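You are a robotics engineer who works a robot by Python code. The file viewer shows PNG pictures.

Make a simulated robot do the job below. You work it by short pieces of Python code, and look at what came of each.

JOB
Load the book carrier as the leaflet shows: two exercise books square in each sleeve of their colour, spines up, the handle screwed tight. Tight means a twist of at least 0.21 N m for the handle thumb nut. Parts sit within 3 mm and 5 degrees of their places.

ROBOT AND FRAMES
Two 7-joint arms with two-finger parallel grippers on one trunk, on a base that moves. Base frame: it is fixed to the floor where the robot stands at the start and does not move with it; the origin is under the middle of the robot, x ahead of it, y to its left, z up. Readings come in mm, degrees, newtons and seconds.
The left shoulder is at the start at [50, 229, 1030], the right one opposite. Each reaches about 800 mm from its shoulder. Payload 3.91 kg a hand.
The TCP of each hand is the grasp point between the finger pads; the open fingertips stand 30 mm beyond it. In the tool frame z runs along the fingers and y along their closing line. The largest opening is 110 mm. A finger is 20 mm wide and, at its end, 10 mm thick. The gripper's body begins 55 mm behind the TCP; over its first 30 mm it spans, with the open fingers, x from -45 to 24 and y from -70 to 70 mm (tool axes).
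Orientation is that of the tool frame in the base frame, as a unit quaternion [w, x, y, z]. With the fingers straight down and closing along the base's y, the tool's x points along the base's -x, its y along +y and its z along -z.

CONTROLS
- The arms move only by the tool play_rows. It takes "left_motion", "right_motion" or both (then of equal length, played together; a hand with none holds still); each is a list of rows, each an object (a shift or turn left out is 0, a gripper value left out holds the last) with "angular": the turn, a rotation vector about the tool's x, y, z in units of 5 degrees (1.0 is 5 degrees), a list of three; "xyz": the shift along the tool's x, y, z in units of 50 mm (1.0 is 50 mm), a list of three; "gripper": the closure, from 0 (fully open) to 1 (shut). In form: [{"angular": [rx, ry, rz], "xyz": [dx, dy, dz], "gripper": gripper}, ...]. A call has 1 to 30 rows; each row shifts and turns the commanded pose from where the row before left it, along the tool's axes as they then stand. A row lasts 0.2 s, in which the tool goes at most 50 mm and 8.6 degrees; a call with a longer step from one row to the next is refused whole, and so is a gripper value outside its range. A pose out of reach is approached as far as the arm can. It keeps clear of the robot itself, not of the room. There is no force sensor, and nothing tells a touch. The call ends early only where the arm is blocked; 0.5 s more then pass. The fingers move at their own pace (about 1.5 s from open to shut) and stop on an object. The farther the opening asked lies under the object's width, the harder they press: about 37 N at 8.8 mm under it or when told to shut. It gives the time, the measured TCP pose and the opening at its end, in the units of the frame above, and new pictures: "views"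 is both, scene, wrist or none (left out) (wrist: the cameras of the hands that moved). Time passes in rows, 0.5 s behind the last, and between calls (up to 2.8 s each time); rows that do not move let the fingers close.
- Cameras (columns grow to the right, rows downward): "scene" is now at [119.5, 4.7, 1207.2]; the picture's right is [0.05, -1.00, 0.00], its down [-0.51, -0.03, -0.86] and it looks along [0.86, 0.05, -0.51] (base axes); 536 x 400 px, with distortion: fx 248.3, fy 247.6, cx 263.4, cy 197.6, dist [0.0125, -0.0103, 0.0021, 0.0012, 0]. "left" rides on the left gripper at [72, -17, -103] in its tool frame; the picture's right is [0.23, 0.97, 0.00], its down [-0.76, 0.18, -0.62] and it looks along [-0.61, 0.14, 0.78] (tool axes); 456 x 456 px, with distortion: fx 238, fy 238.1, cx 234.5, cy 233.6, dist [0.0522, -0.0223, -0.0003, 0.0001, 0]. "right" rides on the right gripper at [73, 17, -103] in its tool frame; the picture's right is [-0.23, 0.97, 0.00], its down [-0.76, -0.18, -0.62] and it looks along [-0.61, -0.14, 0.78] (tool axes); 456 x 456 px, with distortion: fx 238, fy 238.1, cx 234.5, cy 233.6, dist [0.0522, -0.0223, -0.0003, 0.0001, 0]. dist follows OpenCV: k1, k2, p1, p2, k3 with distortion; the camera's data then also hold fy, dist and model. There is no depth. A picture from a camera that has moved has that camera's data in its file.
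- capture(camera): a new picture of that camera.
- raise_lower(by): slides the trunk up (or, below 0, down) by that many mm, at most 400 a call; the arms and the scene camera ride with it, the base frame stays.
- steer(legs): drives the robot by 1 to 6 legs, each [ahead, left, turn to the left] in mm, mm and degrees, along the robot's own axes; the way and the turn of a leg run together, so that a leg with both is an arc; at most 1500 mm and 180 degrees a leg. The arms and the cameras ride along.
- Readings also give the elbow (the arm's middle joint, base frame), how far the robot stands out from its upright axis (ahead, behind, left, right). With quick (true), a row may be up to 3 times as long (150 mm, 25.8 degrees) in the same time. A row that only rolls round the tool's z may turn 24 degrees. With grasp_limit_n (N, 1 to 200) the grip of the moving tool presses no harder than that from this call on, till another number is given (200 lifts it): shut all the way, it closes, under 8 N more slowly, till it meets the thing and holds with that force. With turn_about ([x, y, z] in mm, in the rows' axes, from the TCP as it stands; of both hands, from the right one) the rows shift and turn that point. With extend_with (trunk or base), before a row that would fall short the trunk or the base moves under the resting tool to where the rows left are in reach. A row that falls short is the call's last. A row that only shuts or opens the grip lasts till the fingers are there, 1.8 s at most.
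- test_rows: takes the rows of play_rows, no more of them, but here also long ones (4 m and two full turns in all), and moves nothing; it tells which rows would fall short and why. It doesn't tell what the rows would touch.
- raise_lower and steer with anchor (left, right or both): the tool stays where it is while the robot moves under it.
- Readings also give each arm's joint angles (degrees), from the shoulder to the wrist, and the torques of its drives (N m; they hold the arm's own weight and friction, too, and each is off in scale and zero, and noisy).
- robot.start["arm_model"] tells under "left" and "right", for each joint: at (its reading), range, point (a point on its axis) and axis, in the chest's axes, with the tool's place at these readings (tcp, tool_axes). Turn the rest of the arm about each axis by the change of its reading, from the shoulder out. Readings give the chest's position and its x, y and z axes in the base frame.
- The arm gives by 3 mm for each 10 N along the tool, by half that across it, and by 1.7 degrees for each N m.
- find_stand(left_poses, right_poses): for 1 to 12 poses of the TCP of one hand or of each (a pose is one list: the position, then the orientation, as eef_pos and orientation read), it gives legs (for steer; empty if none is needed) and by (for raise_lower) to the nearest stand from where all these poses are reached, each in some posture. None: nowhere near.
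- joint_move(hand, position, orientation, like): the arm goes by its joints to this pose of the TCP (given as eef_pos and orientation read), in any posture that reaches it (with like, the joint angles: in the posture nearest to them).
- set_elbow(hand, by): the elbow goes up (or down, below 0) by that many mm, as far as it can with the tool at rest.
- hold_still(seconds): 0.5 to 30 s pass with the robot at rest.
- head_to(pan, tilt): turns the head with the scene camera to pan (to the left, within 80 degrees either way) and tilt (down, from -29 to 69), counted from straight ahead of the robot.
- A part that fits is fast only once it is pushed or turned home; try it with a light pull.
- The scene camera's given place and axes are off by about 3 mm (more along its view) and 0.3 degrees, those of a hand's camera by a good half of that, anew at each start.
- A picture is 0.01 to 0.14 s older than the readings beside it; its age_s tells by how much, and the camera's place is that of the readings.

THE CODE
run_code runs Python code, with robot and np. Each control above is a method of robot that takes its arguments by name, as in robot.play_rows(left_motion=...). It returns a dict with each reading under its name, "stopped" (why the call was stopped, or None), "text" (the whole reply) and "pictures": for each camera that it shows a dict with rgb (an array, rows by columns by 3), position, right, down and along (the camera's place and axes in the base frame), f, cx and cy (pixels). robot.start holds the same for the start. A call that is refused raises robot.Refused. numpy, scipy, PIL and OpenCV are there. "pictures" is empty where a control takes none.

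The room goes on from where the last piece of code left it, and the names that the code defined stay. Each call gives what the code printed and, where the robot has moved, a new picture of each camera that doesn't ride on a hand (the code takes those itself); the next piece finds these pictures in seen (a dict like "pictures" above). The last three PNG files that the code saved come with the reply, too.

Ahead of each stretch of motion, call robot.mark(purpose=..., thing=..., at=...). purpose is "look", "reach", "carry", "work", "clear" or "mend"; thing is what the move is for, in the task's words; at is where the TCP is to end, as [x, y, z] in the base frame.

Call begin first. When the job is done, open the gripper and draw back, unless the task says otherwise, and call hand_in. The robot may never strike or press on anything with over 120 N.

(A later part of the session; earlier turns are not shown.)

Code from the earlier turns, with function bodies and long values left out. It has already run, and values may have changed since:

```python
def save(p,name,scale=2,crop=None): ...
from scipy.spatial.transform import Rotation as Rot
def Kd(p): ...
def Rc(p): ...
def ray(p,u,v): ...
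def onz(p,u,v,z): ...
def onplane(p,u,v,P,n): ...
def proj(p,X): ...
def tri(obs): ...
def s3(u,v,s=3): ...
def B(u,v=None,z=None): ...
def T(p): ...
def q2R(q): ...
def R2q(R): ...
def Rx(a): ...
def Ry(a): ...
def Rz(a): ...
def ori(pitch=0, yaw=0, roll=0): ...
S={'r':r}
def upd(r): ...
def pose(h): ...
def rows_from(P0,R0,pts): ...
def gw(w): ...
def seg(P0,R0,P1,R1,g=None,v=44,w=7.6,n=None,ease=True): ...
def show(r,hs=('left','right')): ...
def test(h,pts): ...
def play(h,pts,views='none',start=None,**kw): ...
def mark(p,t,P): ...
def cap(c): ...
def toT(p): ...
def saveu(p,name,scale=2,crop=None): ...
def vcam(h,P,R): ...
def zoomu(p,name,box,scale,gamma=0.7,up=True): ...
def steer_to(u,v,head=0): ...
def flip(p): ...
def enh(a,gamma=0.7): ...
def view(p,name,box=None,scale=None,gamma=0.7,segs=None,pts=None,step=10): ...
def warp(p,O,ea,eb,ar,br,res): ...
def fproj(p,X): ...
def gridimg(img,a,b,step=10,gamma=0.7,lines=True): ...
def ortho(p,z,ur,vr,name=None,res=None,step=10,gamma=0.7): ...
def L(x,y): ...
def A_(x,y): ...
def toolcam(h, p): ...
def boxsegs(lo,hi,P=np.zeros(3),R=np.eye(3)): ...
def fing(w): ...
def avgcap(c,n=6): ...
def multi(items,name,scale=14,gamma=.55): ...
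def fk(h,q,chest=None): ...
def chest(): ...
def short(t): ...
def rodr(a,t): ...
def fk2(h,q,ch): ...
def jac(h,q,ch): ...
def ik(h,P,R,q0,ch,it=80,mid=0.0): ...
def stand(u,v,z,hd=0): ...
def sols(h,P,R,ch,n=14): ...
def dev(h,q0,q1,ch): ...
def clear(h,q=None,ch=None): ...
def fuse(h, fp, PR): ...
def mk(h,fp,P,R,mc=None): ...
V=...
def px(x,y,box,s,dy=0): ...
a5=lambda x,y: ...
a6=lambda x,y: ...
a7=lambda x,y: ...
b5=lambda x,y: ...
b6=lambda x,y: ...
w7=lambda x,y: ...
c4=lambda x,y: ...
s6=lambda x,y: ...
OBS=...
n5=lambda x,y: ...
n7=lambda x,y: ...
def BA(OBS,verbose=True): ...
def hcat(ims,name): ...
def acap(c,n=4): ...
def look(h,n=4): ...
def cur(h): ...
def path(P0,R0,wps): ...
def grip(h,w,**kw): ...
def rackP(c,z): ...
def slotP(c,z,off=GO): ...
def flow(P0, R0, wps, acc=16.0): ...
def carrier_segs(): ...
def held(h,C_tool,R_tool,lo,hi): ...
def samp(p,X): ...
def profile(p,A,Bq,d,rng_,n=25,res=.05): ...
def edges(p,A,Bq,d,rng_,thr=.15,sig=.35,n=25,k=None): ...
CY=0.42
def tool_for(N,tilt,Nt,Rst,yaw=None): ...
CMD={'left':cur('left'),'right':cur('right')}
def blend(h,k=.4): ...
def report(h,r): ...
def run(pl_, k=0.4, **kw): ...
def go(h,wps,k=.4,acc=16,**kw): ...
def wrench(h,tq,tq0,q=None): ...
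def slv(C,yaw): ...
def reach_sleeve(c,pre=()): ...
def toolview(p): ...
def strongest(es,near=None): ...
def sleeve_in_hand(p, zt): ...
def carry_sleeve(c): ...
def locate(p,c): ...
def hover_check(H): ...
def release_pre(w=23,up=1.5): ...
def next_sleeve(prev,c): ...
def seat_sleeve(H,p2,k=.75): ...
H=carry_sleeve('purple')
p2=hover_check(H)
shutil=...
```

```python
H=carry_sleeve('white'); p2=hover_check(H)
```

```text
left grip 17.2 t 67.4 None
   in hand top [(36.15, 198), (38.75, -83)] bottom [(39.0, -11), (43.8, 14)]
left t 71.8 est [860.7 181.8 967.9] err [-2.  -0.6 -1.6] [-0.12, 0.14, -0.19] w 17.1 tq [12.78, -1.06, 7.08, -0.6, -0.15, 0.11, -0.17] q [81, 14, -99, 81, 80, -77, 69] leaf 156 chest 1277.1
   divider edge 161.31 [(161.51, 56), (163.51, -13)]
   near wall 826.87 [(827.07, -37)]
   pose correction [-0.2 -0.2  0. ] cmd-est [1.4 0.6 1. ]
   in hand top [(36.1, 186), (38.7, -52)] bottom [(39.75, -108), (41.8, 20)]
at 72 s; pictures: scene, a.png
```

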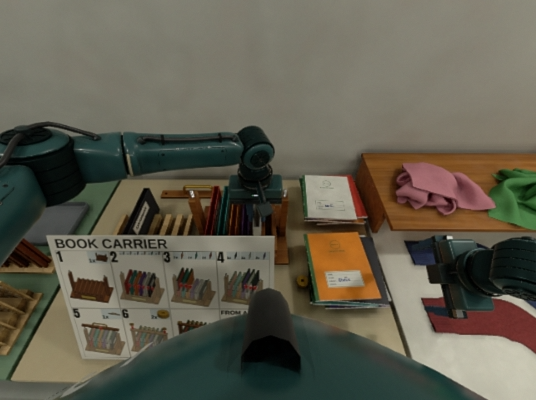

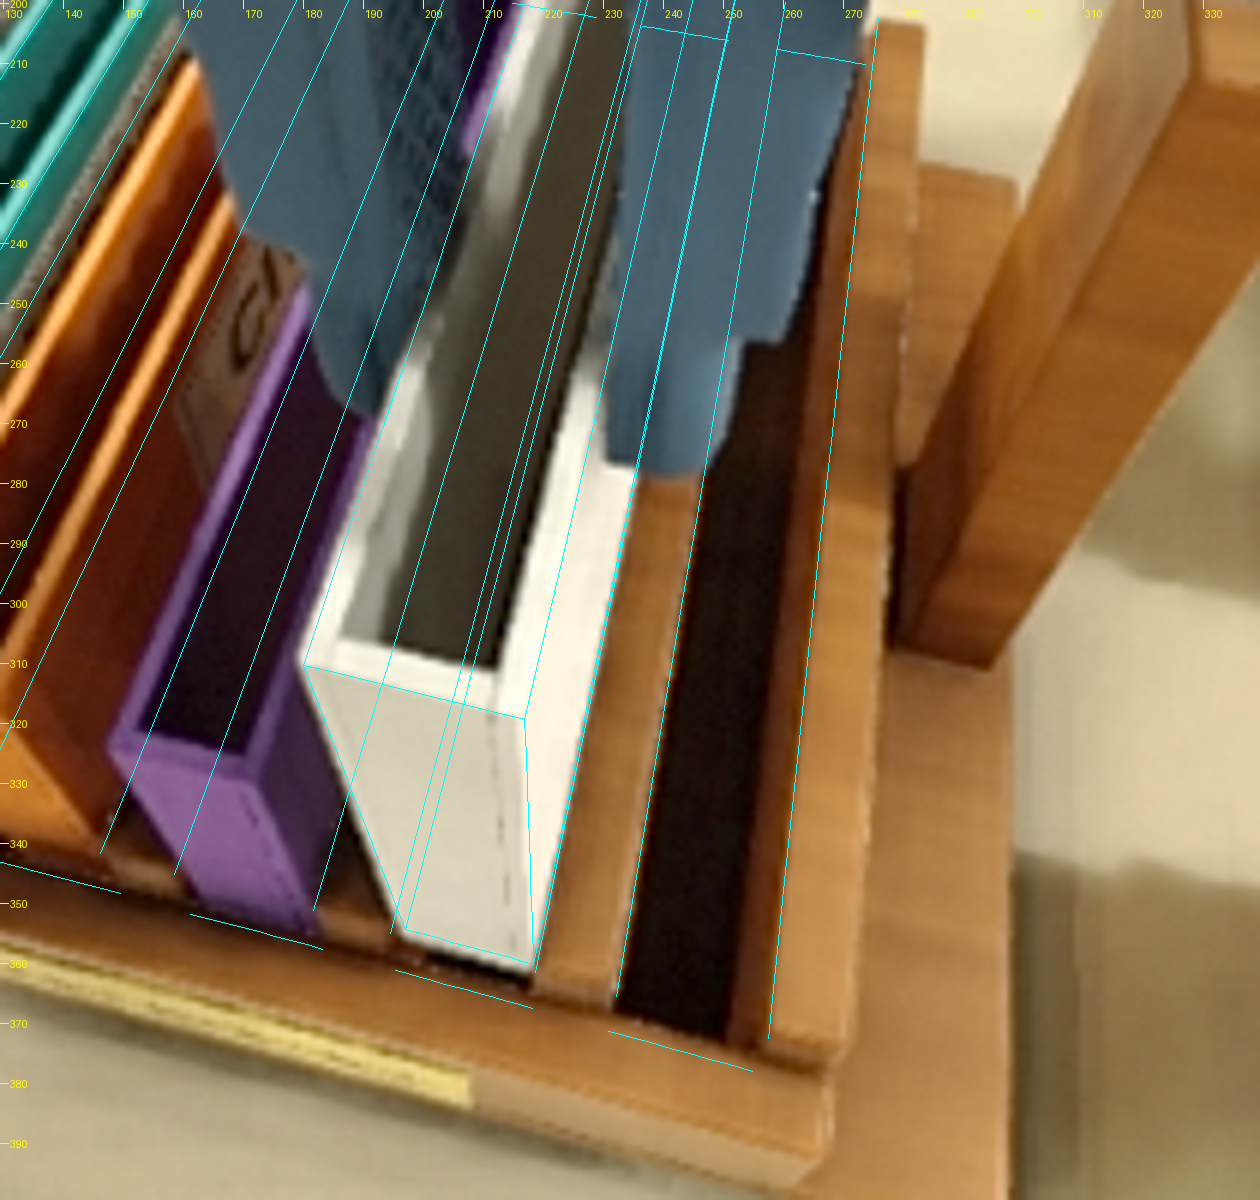

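```python
V['hw']=p2; H['Nt'][0]=39.2; H['Nt'][2]-=.6
if seat_sleeve(H,p2):
    shutil.copy('a.png','b.png'); p=next_sleeve('white','black')
```

```text
left t 74.2 est [868.1 182.4 909.8] err [ 1.7 -0.1  1.9] [0.11, -0.23, 0.2] w 17.1 tq [12.07, -2.17, 6.26, -0.6, -0.11, 0.12, -0.15] q [75, 10, -101, 71, 80, -73, 64] leaf 117 chest 1276.7
   bottom at [829.4 182.2 792.3]
   in hand top [(36.1, 197), (38.7, -48)] bottom [(35.15, -14), (36.5, 21), (44.4, 12)]
left t 74.7 est [868.  182.2 909.6] err [ 1.6 -0.3  0.3] [0.12, -0.24, 0.2] w 23.0 tq [12.67, -1.43, 6.24, -0.51, -0.03, 0.0, -0.18] q [75, 10, -101, 71, 79, -72, 64] leaf 117 chest 1276.7
left t 78.1 est [867.3 524.7 900.5] err [0.5 0.8 0.5] [0.15, 0.01, 0.21] w 26.9 tq [10.52, 2.03, 5.98, -0.4, -0.05, 0.07, -0.08] q [74, 54, -100, 78, 85, -66, 26] leaf 102 chest 1275.6
at 78 s; pictures: scene, b.png, a.png
```

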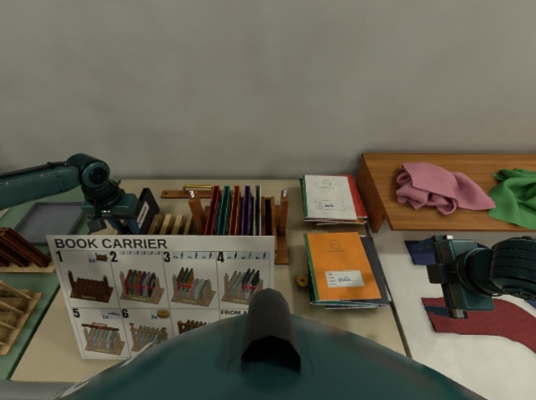

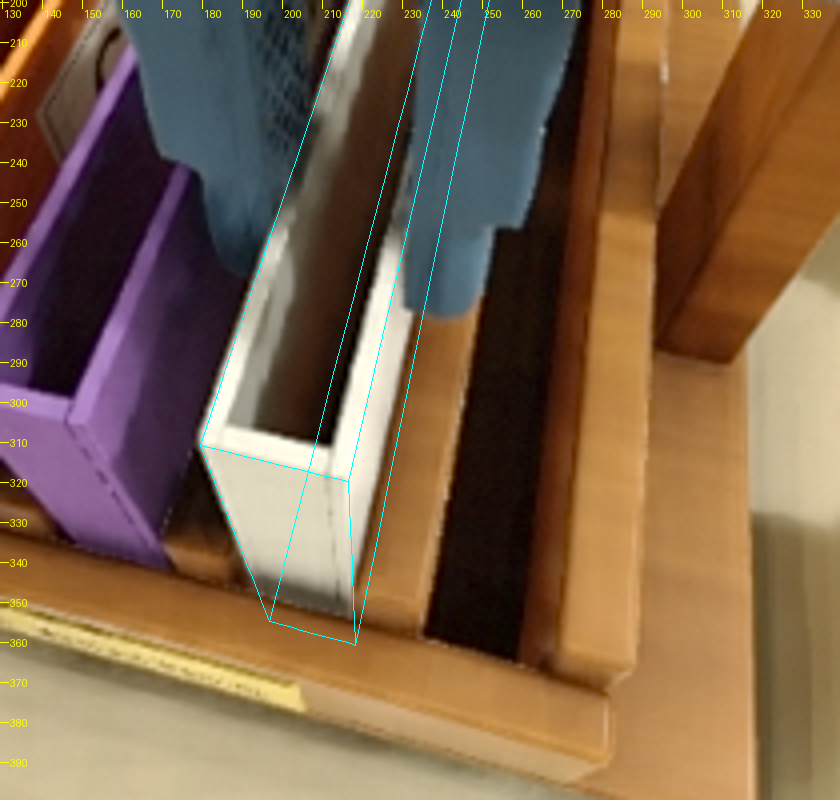

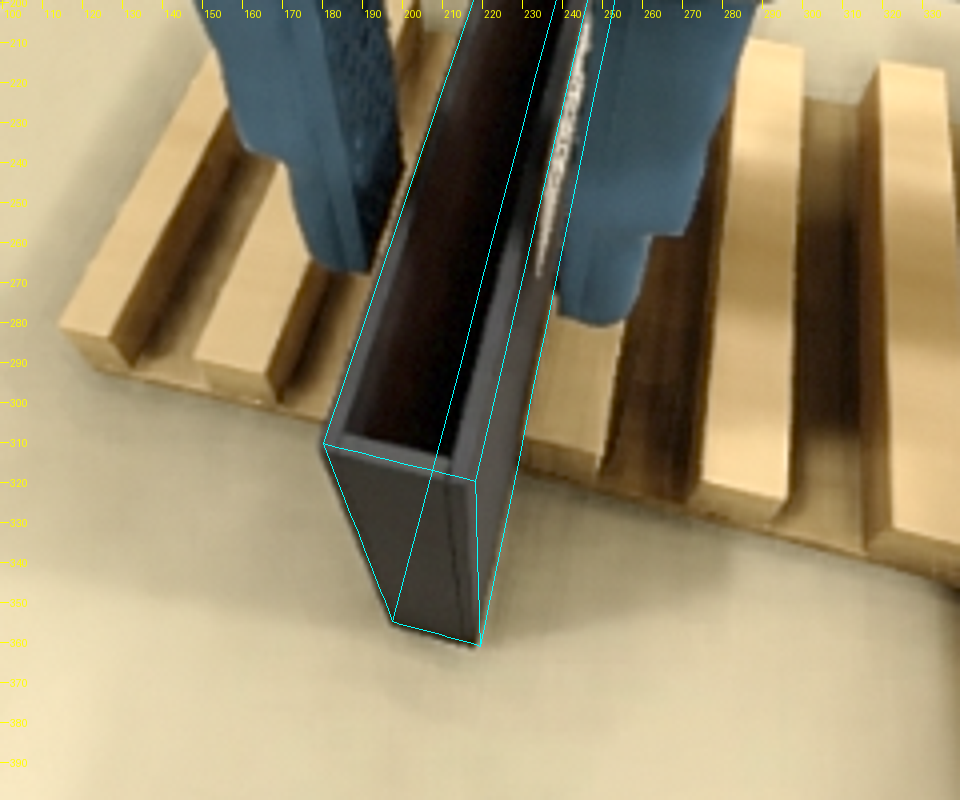

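```python
H=carry_sleeve('black'); p2=hover_check(H)
```

```text
left grip 17.0 t 79.0 None
   in hand top [(37.6, 56), (39.9, -33)] bottom [(40.05, 67)]
left t 83.4 est [864.  151.8 969.3] err [-0.4  0.3  1.2] [-0.09, 0.03, 0.29] w 17.0 tq [13.43, -1.66, 6.93, -1.07, -0.03, -0.03, -0.21] q [82, 8, -101, 76, 83, -75, 70] leaf 160 chest 1277.3
   divider edge 130.36 [(130.86, 25), (132.91, -14)]
   near wall 826.87 [(826.42, -24)]
   pose correction [ 0.5 -0.5  0. ] cmd-est [-0.2  0.3 -0.7]
   in hand top [(37.55, 57), (39.8, -23)] bottom [(40.1, -20), (45.45, 16)]
at 83 s; pictures: scene, a.png
```

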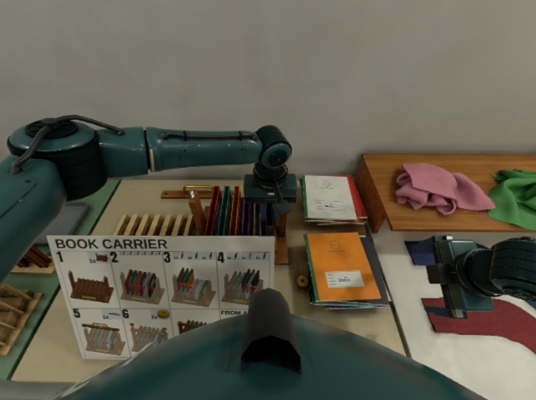

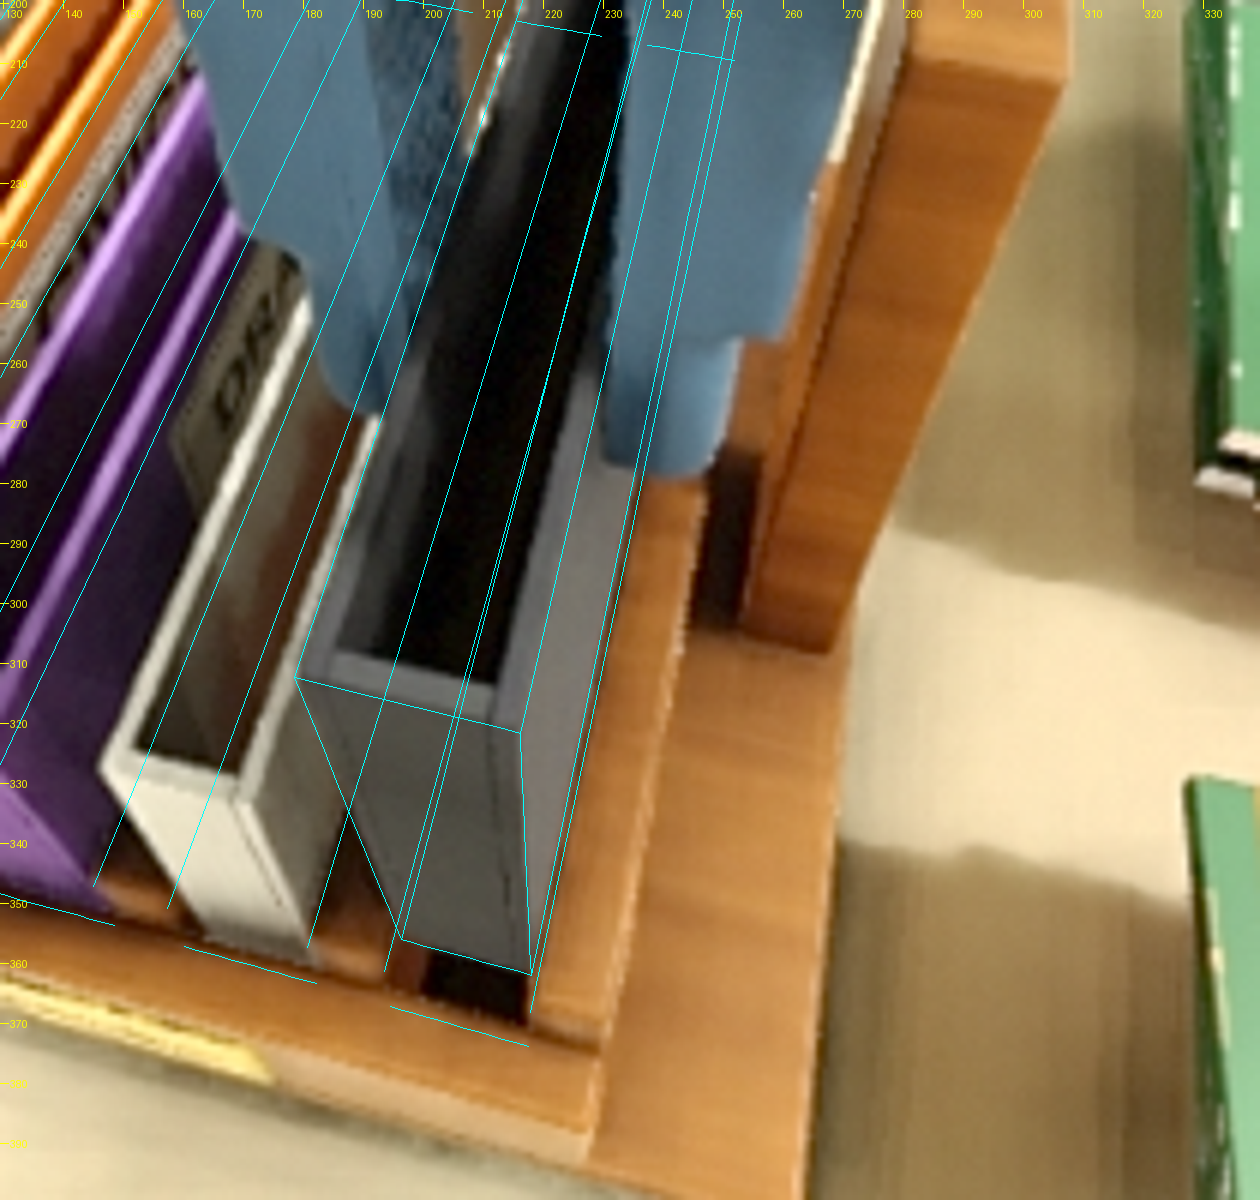

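```python
V['hb']=p2
p2=mk('left',p2,p2['P']+[-.5,0,0],p2['R'])
print(seat_sleeve(H,p2))
view(V['hb'],'b.png',(260,170,456,456),4.2)
```

```text
left t 86.0 est [868.1 151.2 909.4] err [ 0.5 -0.4  2.4] [0.12, -0.2, -0.0] w 17.0 tq [10.02, -2.72, 4.63, -0.61, -0.24, 0.6, -0.15] q [75, 5, -102, 66, 82, -72, 64] leaf 119 chest 1277.4
   bottom at [828.3 151.1 792.8]
   in hand top [(37.45, 46), (39.7, -21)] bottom [(37.4, 21), (45.35, 9)]
True
at 86 s; pictures: scene, a.png, b.png
```

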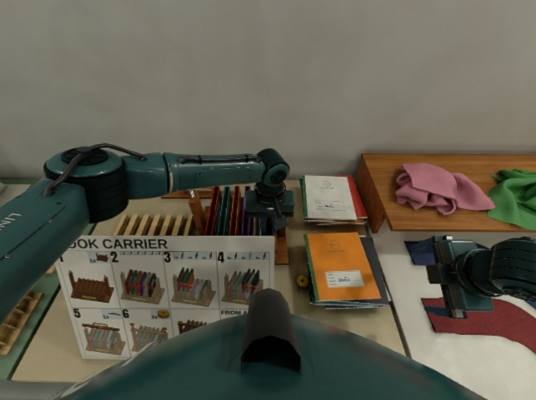

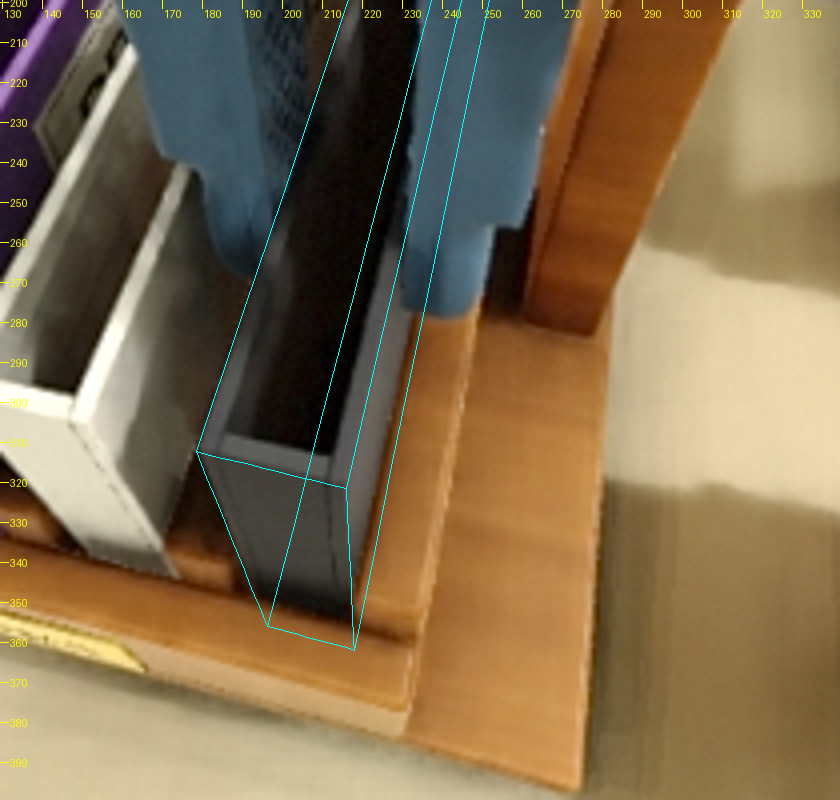

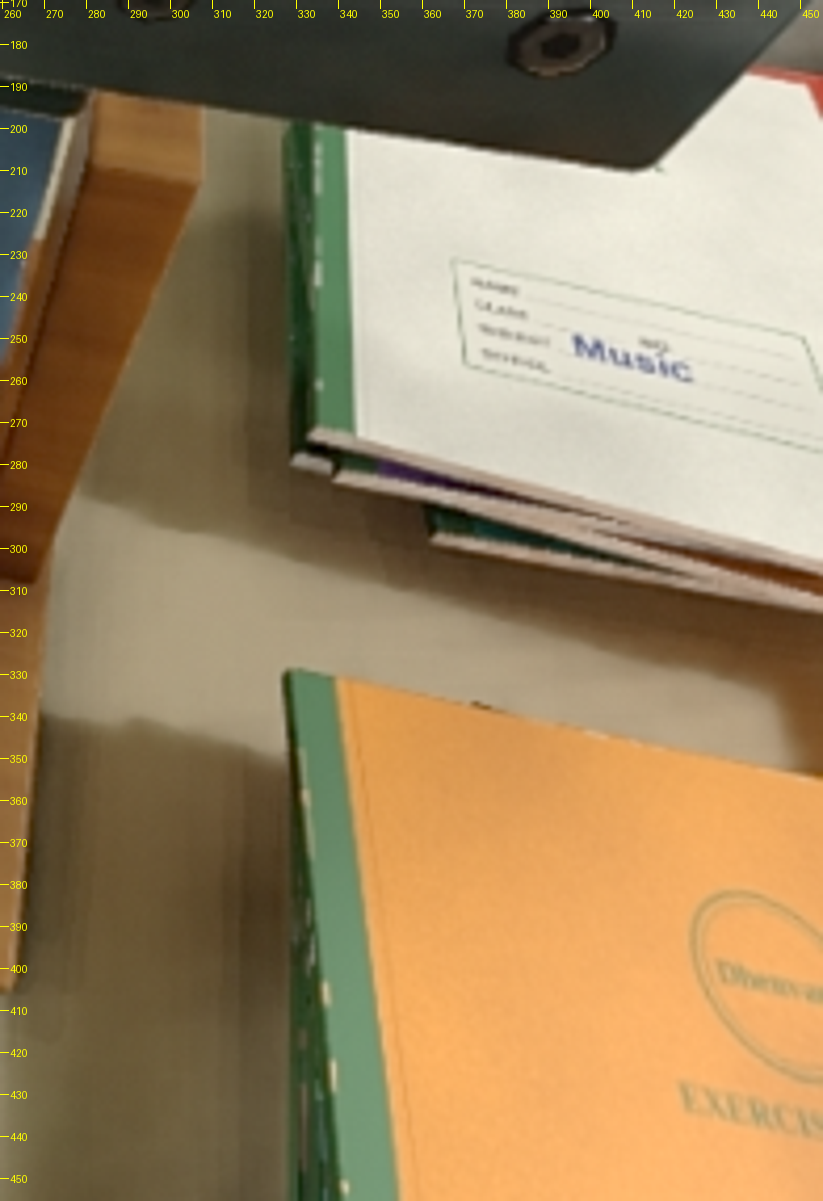

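```python
pr7=look('right'); pl8=look('left'); V['fr7']=pr7; V['fl8']=pl8; s7=acap('scene'); V['s7']=s7
f5=lambda x,y:px(x,y,(180,175),5.8); hb=lambda x,y:px(x,y,(260,170),4.2)
print('orange FR',tri([(V['fr5'],*f5(336,637)),(V['fr6'],*w7(541,376)),(V['ps6'],*s6(1206,667))]))
print('orange BR',tri([(V['fr5'],*f5(1002,569)),(V['fr6'],*w7(987,360)),(V['ps6'],*s6(1118,420))]))
print('orange BL',tri([(V['fr5'],*f5(703,128)),(V['hb'],*hb(288,668)),(V['ps6'],*s6(919,426))]))
print('orange FL',tri([(V['fr5'],*f5(152,75)),(V['ps6'],*s6(959,676))]))
print('white FL',tri([(V['hb'],*hb(318,428)),(V['fr6'],*w7(951,148)),(V['ps6'],*s6(917,368))]))
print('white FR',tri([(V['fr5'],*f5(1143,606)),(V['fr6'],*w7(1080,385)),(V['ps6'],*s6(1113,373))]))
print('white BR',tri([(V['fr5'],*f5(1572,621)),(V['fr6'],*w7(1346,405)),(V['ps6'],*s6(1077,210))]))
view(pr7,'a.png',(120,170,350,310),6.5)
view(pl8,'b.png',(290,190,456,456),4.5)
```

```text
orange FR (array([ 701.2, -108.5,  846.6]), [2.1, 2.0, 0.9])
orange BR (array([881.2, -99.5, 847.3]), [2.6, 1.0, 1.7])
orange BL (array([878.8,  51.5, 843. ]), [1.2, 3.5, 4.3])
orange FL (array([696.2,  42.2, 843.1]), [0.9, 0.9])
white FL (array([939. ,  43.2, 841.9]), [1.9, 2.2, 3.5])
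white FR (array([ 928.6, -108.6,  843.6]), [3.0, 1.7, 1.4])
white BR (array([1112.5, -119.2,  843.7]), [2.6, 2.0, 4.5])
at 86 s; pictures: a.png, b.png
```

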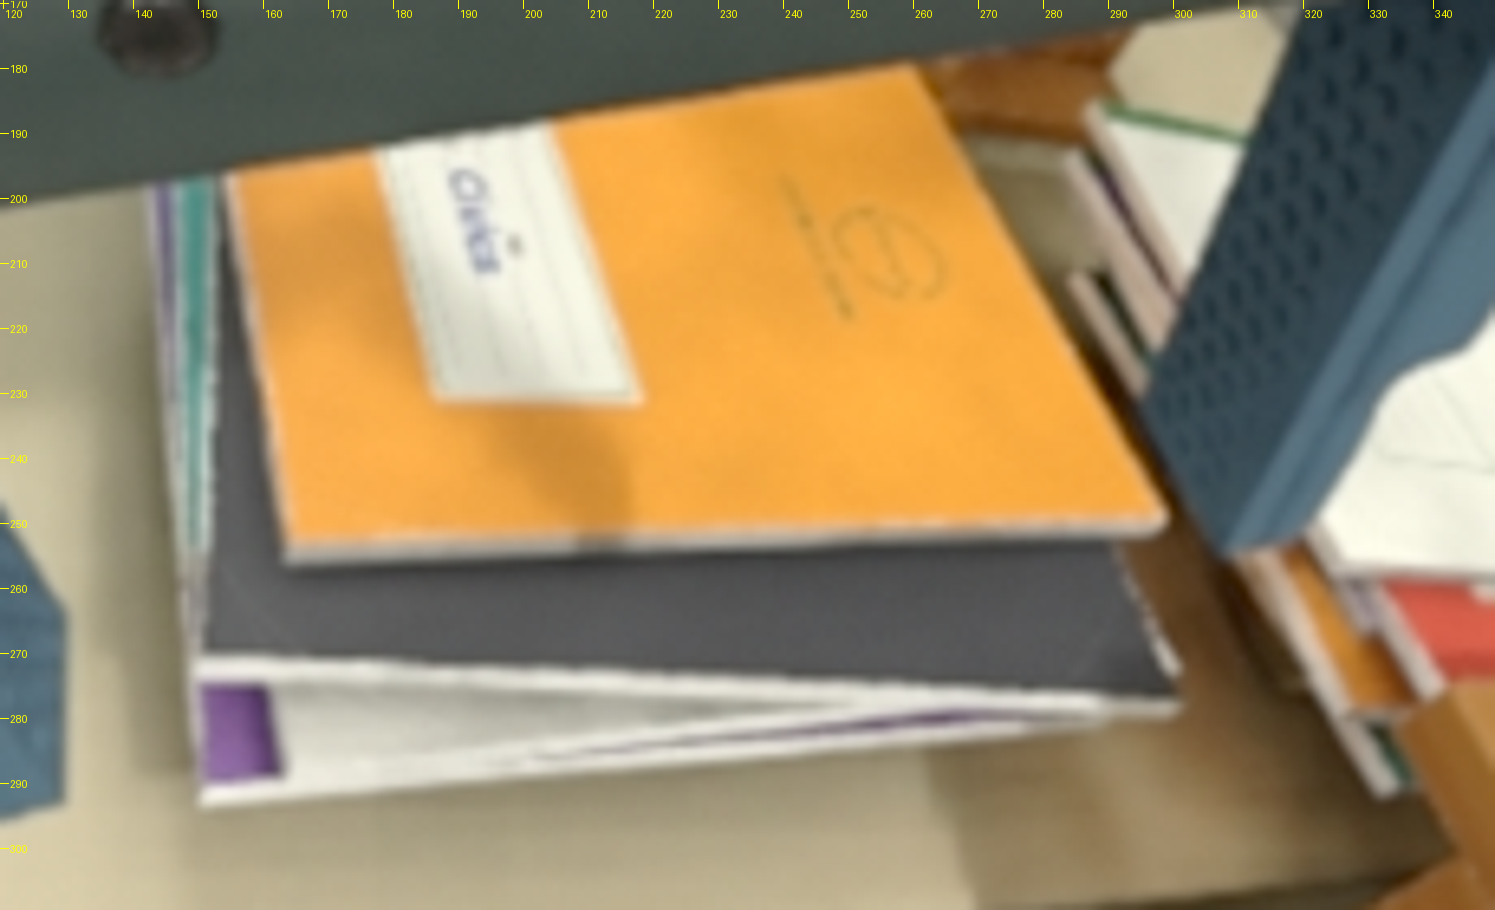

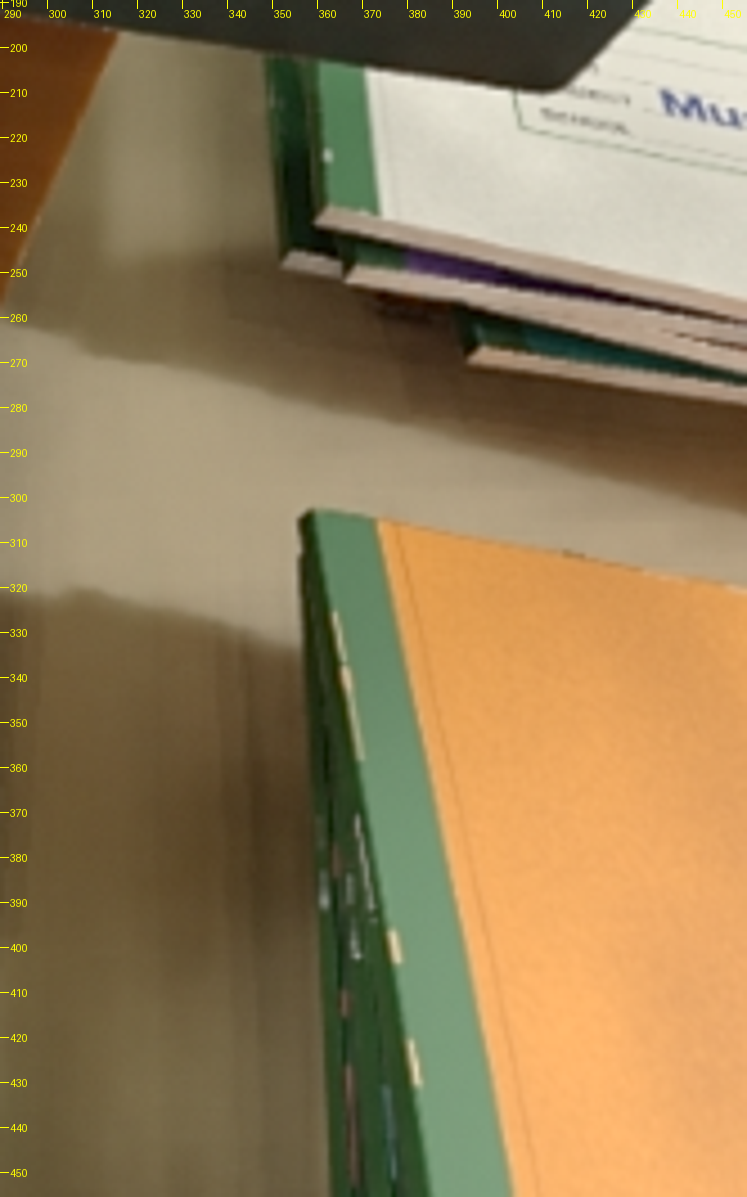

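```python
view(s7,'a.png',(290,165,400,320),7.5)
view(V['fr5'],'b.png',(185,175,365,330),7.5)
view(V['hb'],'c.png',(315,175,456,400),5.2)
```

```text
at 86 s; pictures: a.png, b.png, c.png
```

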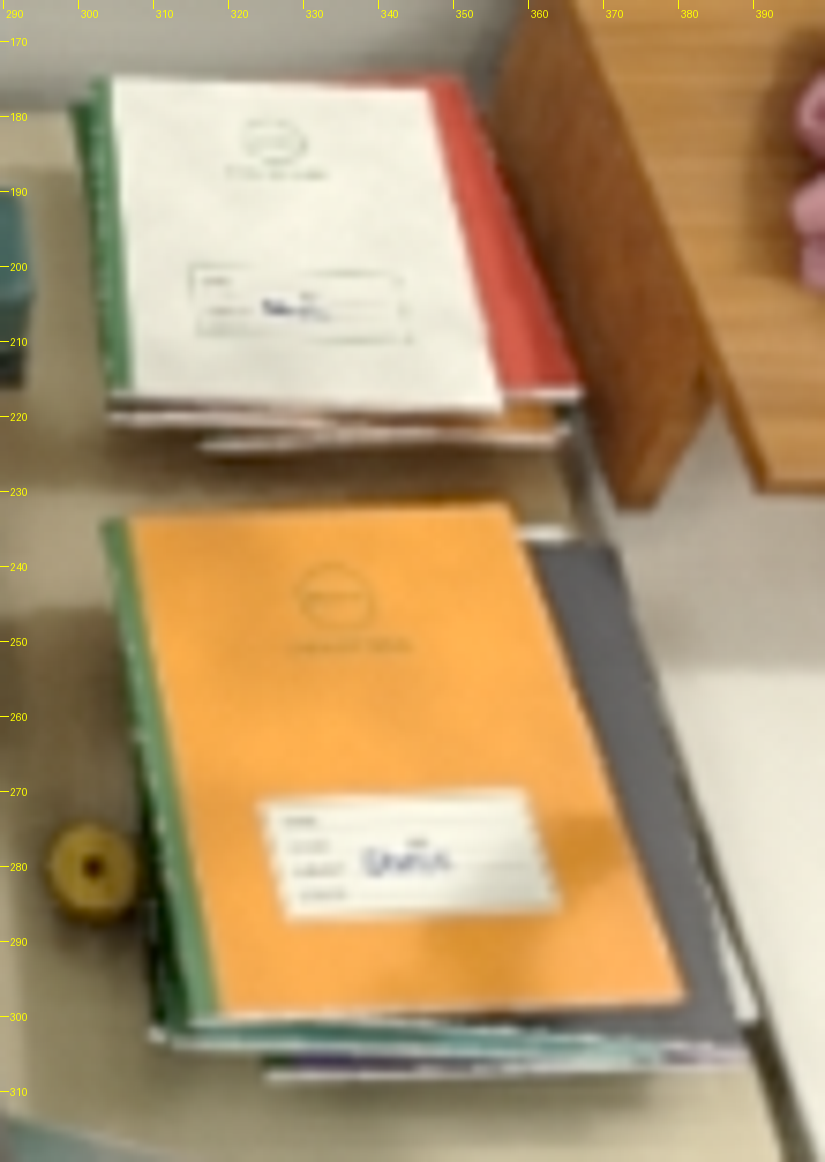

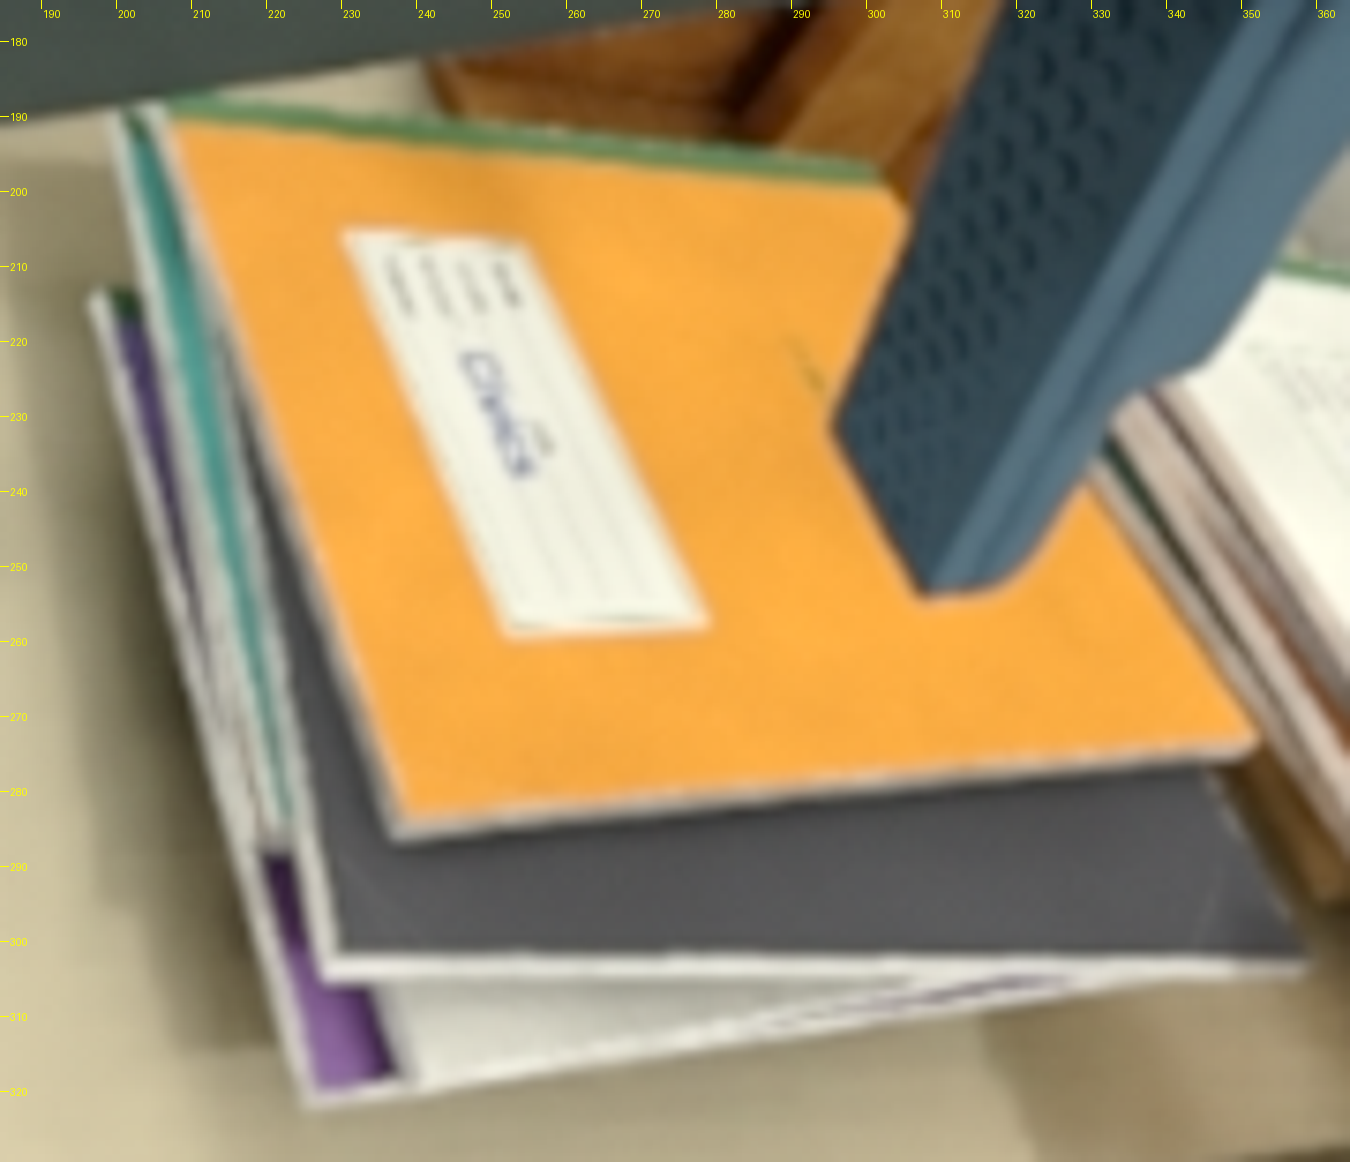

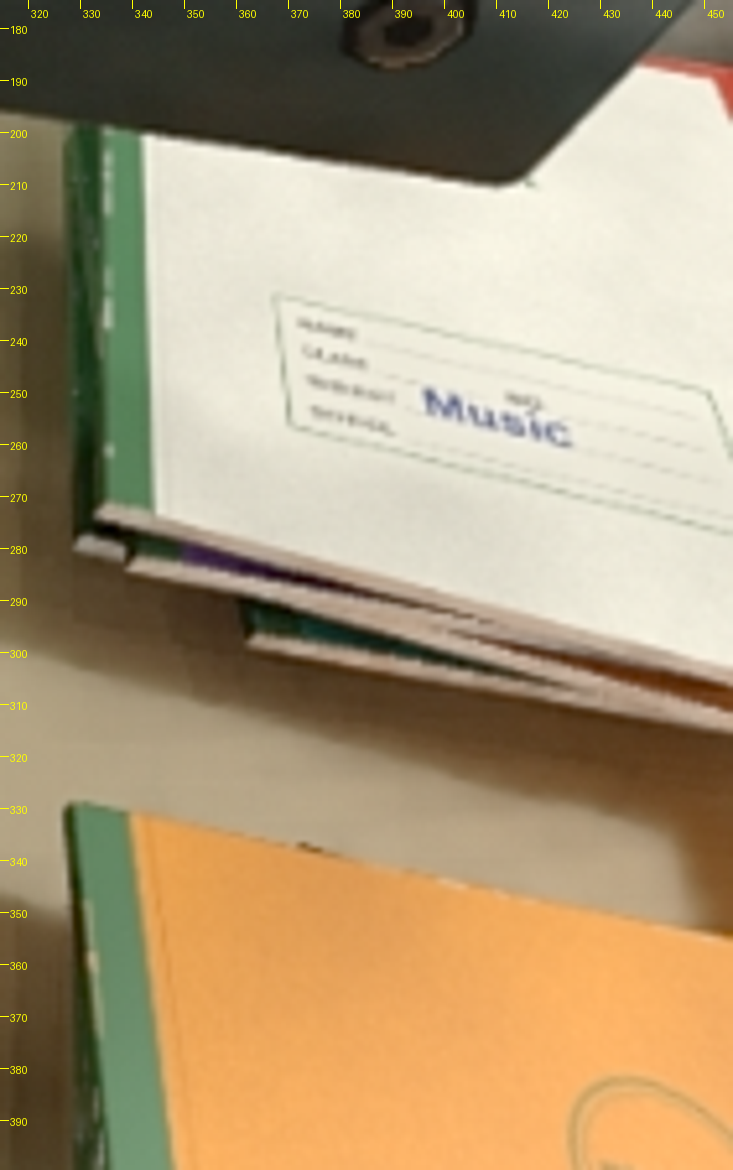

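```python
sa=lambda x,y:px(x,y,(290,165),7.5); fb_=lambda x,y:px(x,y,(185,175),7.5); hc=lambda x,y:px(x,y,(315,175),5.2); r7=lambda x,y:px(x,y,(120,170),6.5); l8=lambda x,y:px(x,y,(290,190),4.5)
OB2=dict(OBS); OB2.update({
'oFR':[('fr5',fb_(405,819)),('fr7',r7(291,543)),('s7',sa(687,998))],
'oBR':[('fr5',fb_(1258,732)),('fr7',r7(1168,512)),('s7',sa(508,503))],
'oBLg':[('fr5',fb_(885,185)),('hb',hc(130,812)),('fl8',l8(377,518)),('s7',sa(126,515))],
'oFLg':[('fr5',fb_(172,117)),('s7',sa(219,1013))],
'lab1':[('fr5',fb_(505,640)),('fr7',r7(435,404)),('s7',sa(563,911))],
'lab2':[('fr5',fb_(714,628)),('fr7',r7(647,405)),('s7',sa(524,788))],
'lab3':[('fr5',fb_(340,229)),('s7',sa(286,921))],
'lab4':[('fr5',fb_(525,241)),('s7',sa(257,800))],
'logo':[('fr7',r7(889,253)),('s7',sa(335,599))],
'wFLg':[('hb',hc(155,514)),('fl8',l8(381,217)),('fr7',r7(1104,113)),('s7',sa(134,392))],
'wlab':[('hb',hc(289,425)),('fl8',l8(520,128)),('s7',sa(198,331))],
'kFR':[('fr5',fb_(341,953)),('fr7',r7(204,654)),('s7',sa(741,1043))],
'kBR':[('fr5',fb_(1310,958)),('fr7',r7(1184,700)),('s7',sa(613,545))],
'pFR':[('fr5',fb_(315,1090)),('fr7',r7(205,786))],
'pFL':[('fr5',fb_(104,286)),('s7',sa(264,1070))]})
mc2,cams2,X2=BA(OB2)
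```

```text
{'left': [-2.11, -0.82, 5.5, 0.04, 0.08, -0.1, 0.02], 'right': [0.48, -0.21, 0.97, 0.07, 0.09, 0.02, -0.21]}
fl5 [-0.04, -0.02, -0.07, 0.02, 0.0, -0.01]
fl6 [-0.08, 0.05, 0.04, 0.01, 0.0, -0.03]
fl7 [0.12, -0.02, 0.01, -0.01, 0.01, 0.02]
fl8 [0.26, -0.01, 0.25, -0.02, -0.02, 0.03]
fr5 [0.09, -0.48, 0.24, -0.03, -0.06, -0.04]
fr7 [-0.21, 0.22, -0.22, 0.01, 0.04, 0.02]
hb [-0.21, 0.13, -0.21, 0.03, 0.03, -0.02]
ps6 [0.06, -0.23, 0.82, -0.06, 0.0, 0.12]
s7 [4.19, 0.81, -1.95, 0.24, -0.01, 0.02]
teal_far [1019.   594.6  887.9] [0.1, 0.0, 0.0]
orange_far [1018.5  486.4  887.2] [0.2, 0.2, 0.1]
red_far [1017.3  451.   888.4] [0.3, 0.5, 0.2]
purple_far [1016.4  414.7  889.5] [0.3, 0.2]
white_far [1017.3  557.6  889.5] [0.1, 0.0]
holeL [1089.4  510.8  785. ] [0.1, 0.1]
holeR [1086.6  272.9  786.7] [0.1, 0.1, 0.2, 0.1]
nutB [1068.   216.3  791. ] [0.2, 0.1, 0.3]
studL [921.8 349.2 977.6] [0.3, 0.2]
postFL [941.7 357.2 952.6] [0.4, 0.8, 0.1]
postFR [942.2 340.5 952.5] [0.1, 0.0]
postNL [903.1 357.  952. ] [0.1, 0.0]
baseFL [1027.1  362.4  789.6] [0.1, 0.1, 0.2]
wallFL [1027.7  327.7  829.2] [0.1, 0.0]
div2 [1016.7  298.   846.2] [0.3, 0.3]
div7 [1020.2  130.2  843.3] [0.1, 0.2, 0.7]
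orange_near [829.  488.6 887.9] [0.0, 0.0]
red_near [828.6 452.2 887.7] [0.3, 0.1]
white_near [829.8 560.8 887.4] [0.0, 0.0]
black_near [829.3 523.8 889.3] [0.4, 0.1]
purple_near [828.1 416.  883. ] [0.2, 0.1]
oFR [ 703.9 -105.9  842.2] [0.3, 0.2, 0.2]
oBR [886.2 -96.8 842.8] [0.2, 0.1, 0.2]
oBLg [880.2  45.6 842.4] [0.1, 0.1, 0.0, 0.3]
oFLg [699.6  37.8 841.2] [0.1, 0.2]
lab1 [731.8 -76.2 841. ] [0.1, 0.1, 0.1]
lab2 [773.1 -74.4 841.6] [0.0, 0.0, 0.0]
lab3 [728.   12.4 841.2] [0.0, 0.1]
lab4 [769.6  14.7 841.2] [0.2, 0.3]
logo [846.3 -25.7 840.6] [0.0, 0.0]
wFLg [939.5  36.3 842.5] [0.3, 0.1, 0.1, 0.1]
wlab [969.8   6.5 841. ] [0.1, 0.1, 0.4]
kFR [ 691.6 -121.3  836.1] [0.1, 0.3, 0.5]
kBR [ 874.  -135.2  835.3] [0.1, 0.1, 0.3]
pFR [ 694.8 -131.1  813.4] [0.0, 0.0]
pFL [692.1  20.2 812.4] [0.1, 0.1]
at 86 s; pictures: none, as the robot has not moved
```

```python
MC=mc2; V.update(cams2)
SC=(cams2['s7']['position']-s7['position'],Rc(cams2['s7'])@Rc(s7).T)
def scene():
    p=acap('scene',6); q=dict(p); q['position']=p['position']+SC[0]; q['right'],q['down'],q['along']=(SC[1]@Rc(p)).T; return q
BL,BW,BT=182.5,152.,5.72
def e1(psi): return Rz(psi)@[1,0,0]
def rpose(b,d,h,a,w,finger):
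    # right hand: the pad's tip edge of the 'up' or 'low' finger d mm in from the book's front edge, h above its top
    R=ori(90-a,b['psi'],-90); X=np.array([b['u'],b['v'],b['z']+h])+e1(b['psi'])*(d-BL/2)
    return X-R@[0,-w/2 if finger=='up' else w/2,30],R
bk=dict(u=791.2,v=-25.4,psi=2.86,z=841.5,c='orange')
HO=np.array([800,40,1020.])   # middle of the book's near edge at the hand-over
DEP=20.
def ho_right(): R=ori(90,CY,0); return HO+e1(CY)*(DEP-30),R
LG=42.;LD=17.
def ho_left(dz=0): return HO+e1(CY)*LG+[0,0,BW/2+30-LD+dz],ori(0,CY)
CMD['right']=cur('right')
b2=dict(bk,u=bk['u']-34)
wr=[rpose(bk,46,15,65,70,'up'),rpose(bk,46,-2,65,70,'up'),rpose(b2,46,-2,65,70,'up'),rpose(b2,21,-16,20,26,'low'),rpose(b2,21,20,10,6,'low')]
wr.append((np.array([700,-20,960.]),ori(88,0,-70))); wr.append(ho_right())
q=S['r']['right_joint angles']; a=CMD['right']; allp=[]
for w in wr:
    for P,R,_ in seg(*a,*w): q,e,pts=ik('right',P,R,q,chest())
    allp+=seg(*a,*w,n=max(1,int(np.degrees(np.linalg.norm(Rot.from_matrix(a[1].T@w[1]).as_rotvec()))/30)),ease=False); a=w; print(w[0],q.round(),round(e,1),pts[3],pts[5])
print(test('right',allp))
q=S['r']['left_joint angles']; a=CMD['left']; allp=[]
for w in [(a[0]+[0,0,120],a[1]),ho_left(45),ho_left(),(slotP('black',1160),ori(0,CY)),(slotP('red',1160),ori(0,CY)),(slotP('red',960),ori(0,CY))]:
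    for P,R,_ in seg(*a,*w): q,e,pts=ik('left',P,R,q,chest())
    allp+=seg(*a,*w,n=1,ease=False); a=w; print(w[0],q.round(),round(e,1),pts[3],pts[5])
print(test('left',allp))
```

```text
[701.7 -29.9 868.9] [ 43.  56. -93. 127.  16. -70.  -6.] 0.0 [ 553.8 -311.3 1135.4] [ 621.4  -34.  1041.1]
[701.7 -29.9 851.9] [ 41.  54. -94. 124.  14. -68.  -5.] 0.0 [ 553.3 -307.5 1128.6] [ 621.4  -34.  1024.1]
[667.7 -29.9 851.9] [ 38.  56. -96. 128.   8. -71.  -2.] 0.0 [ 539.7 -312.7 1126.1] [ 587.4  -34.  1024.1]
[663.3 -30.1 848. ] [  19.   50. -102.  113.  -61.  -80.   27.] 0.0 [ 491.2 -292.5 1074.4] [485.  -39.1 912.9]
[658.1 -30.4 869.7] [  17.   49. -103.  111.  -72.  -86.   30.] 0.0 [ 486.  -289.4 1069.4] [471.2 -39.8 902.6]
[700. -20. 960.] [ 21.  51. -97. 123. -72. -88.  39.] 0.0 [ 499.1 -297.2 1082.5] [510.1 -20.1 966.6]
[ 790.    39.9 1020. ] [ 26.  40. -81. 122. -59. -79.  94.] 0.1 [ 536.  -253.1 1055. ] [ 600.    38.5 1020. ]
right hand would fall short: row 6, 7, 8 (row 6: the arm would meet the robot's body; short by 87.0 mm and 20.0 degrees; another posture of the arm reaches the last pose; with extend_with the robot looks for a place from which the rows are in reach)
[ 867.6  151.5 1027. ] [ 86.   9. -96.  75.  88. -83.  67.] 0.0 [ 733.1  417.6 1256. ] [ 867.6  151.6 1217. ]
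[ 842.    40.3 1154. ] [ 98. -10. -88.  60.  96. -94.  71.] 0.0 [ 722.7  315.2 1319.2] [ 842.    40.4 1344. ]
[ 842.    40.3 1109. ] [ 94. -10. -91.  61.  94. -90.  71.] 0.0 [ 725.6  317.5 1296.1] [ 842.    40.4 1299. ]
[ 865.4  151.5 1160. ] [ 98.   9. -88.  75.  97. -95.  67.] 0.0 [ 730.6  418.8 1321.2] [ 865.4  151.6 1350. ]
[ 865.4  306.3 1160. ] [ 98.  34. -88.  91.  97. -96.  58.] 0.0 [ 689.9  547.8 1314.5] [ 865.4  306.3 1350. ]
[865.4 306.3 960. ] [ 79.  32. -98.  88.  81. -76.  58.] 0.0 [ 691.5  540.2 1223.9] [ 865.4  306.3 1150. ]
every row is in reach
at 86 s; pictures: scene
```

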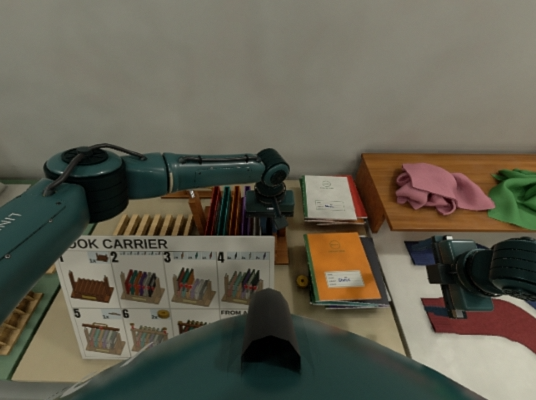

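```python
def tpath(h,ws,start=None):
    a=CMD[h];allp=[]
    for w in ws:
        allp+=seg(*a,*w,n=1,ease=False); a=w
    return robot.test_rows(**{h+'_motion':rows_from(*CMD[h],allp)})['text']
base=wr[:4]
for mid in ([rpose(b2,21,20,10,6,'low'),(np.array([730,-28,905.]),ori(88,0,-90)),(np.array([790,-10,980.]),ori(90,0,-50))],
            [rpose(b2,21,20,10,6,'low'),(np.array([760,-28,905.]),ori(88,0,-90)),(np.array([790,-20,980.]),ori(90,0,-50))],):
    print(tpath('right',base+mid)); print(tpath('right',base+mid+[ho_right()]))
for u in (780,800,820):
  for v in (40,10,-20):
    for z in (1020,960):
        print(u,v,z,tpath('right',base[:1]+[(np.array([820,-40,950.]),ori(90,0,-70)),(np.array([u,v,z],float),ori(90,0,0))])[:110])
```

```text
every row is in reach
every row is in reach
every row is in reach
every row is in reach
780 40 1020 every row is in reach
780 40 960 every row is in reach
780 10 1020 every row is in reach
780 10 960 every row is in reach
780 -20 1020 every row is in reach
780 -20 960 every row is in reach
800 40 1020 every row is in reach
800 40 960 every row is in reach
800 10 1020 every row is in reach
800 10 960 every row is in reach
800 -20 1020 every row is in reach
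800 -20 960 every row is in reach
820 40 1020 every row is in reach
820 40 960 every row is in reach
820 10 1020 every row is in reach
820 10 960 every row is in reach
820 -20 1020 every row is in reach
820 -20 960 every row is in reach
at 86 s; pictures: scene
```

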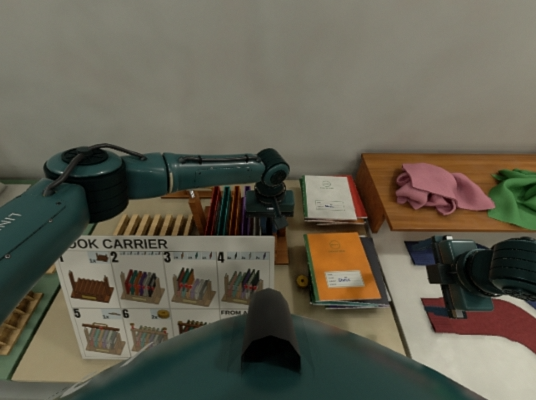

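```python
mark('clear','black sleeve',ho_left(48)[0])
run({'left':release_pre()},k=0)
P,R=CMD['left']
wl=[(P+[0,0,26],R,dict(v=26,b=0)),(P+[0,0,100],R,dict(b=40)),(*ho_left(48),dict(g=gw(30)))]
hv=rpose(bk,46,12,65,70,'up')
mark('reach','orange exercise book',hv[0])
run({'left':flow(P,R,wl),'right':flow(*CMD['right'],[(hv[0]+[0,0,25],hv[1],dict(b=20,g=gw(70))),(*hv,dict(v=20))])})
def booksegs(b): return boxsegs([-BL/2,-BW/2,-BT],[BL/2,BW/2,0],np.array([b['u'],b['v'],b['z']]),Rz(b['psi']))
pr=look('right'); pl=look('left'); ps=scene()
view(pr,'a.png',(60,150,456,456),3.6,segs=booksegs(bk)); view(pl,'b.png',(60,150,456,456),3.6,segs=booksegs(bk)); view(ps,'c.png',(180,100,450,340),4,segs=booksegs(bk))
```

```text
left t 86.7 est [869.4 151.4 907.7] err [ 1.8 -0.2 -0.8] [0.15, -0.15, -0.05] w 23.0 tq [13.4, -1.72, 6.26, -0.02, -0.11, 0.07, -0.13] q [75, 5, -102, 66, 81, -72, 64] leaf 118 chest 1277.2
left t 88.7 est [ 841.6   39.9 1157.2] err [-0.4 -0.4  0.2] [0.17, -0.21, 0.03] w 30.1 tq [12.34, 0.93, 6.14, -1.7, -0.02, -0.1, -0.19] q [100, -10, -90, 60, 99, -94, 71] leaf 278 chest 1272.8
right t 88.7 est [701.9 -30.9 866. ] err [ 0.2 -1.1  0.1] [0.02, 0.1, 0.1] w 70.0 tq [6.86, 4.25, 3.86, 3.49, -0.33, 0.09, 0.03] q [42, 56, -92, 127, 16, -70, -7] leaf 202 chest 1272.8
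at 89 s; pictures: scene, a.png, b.png, c.png
```

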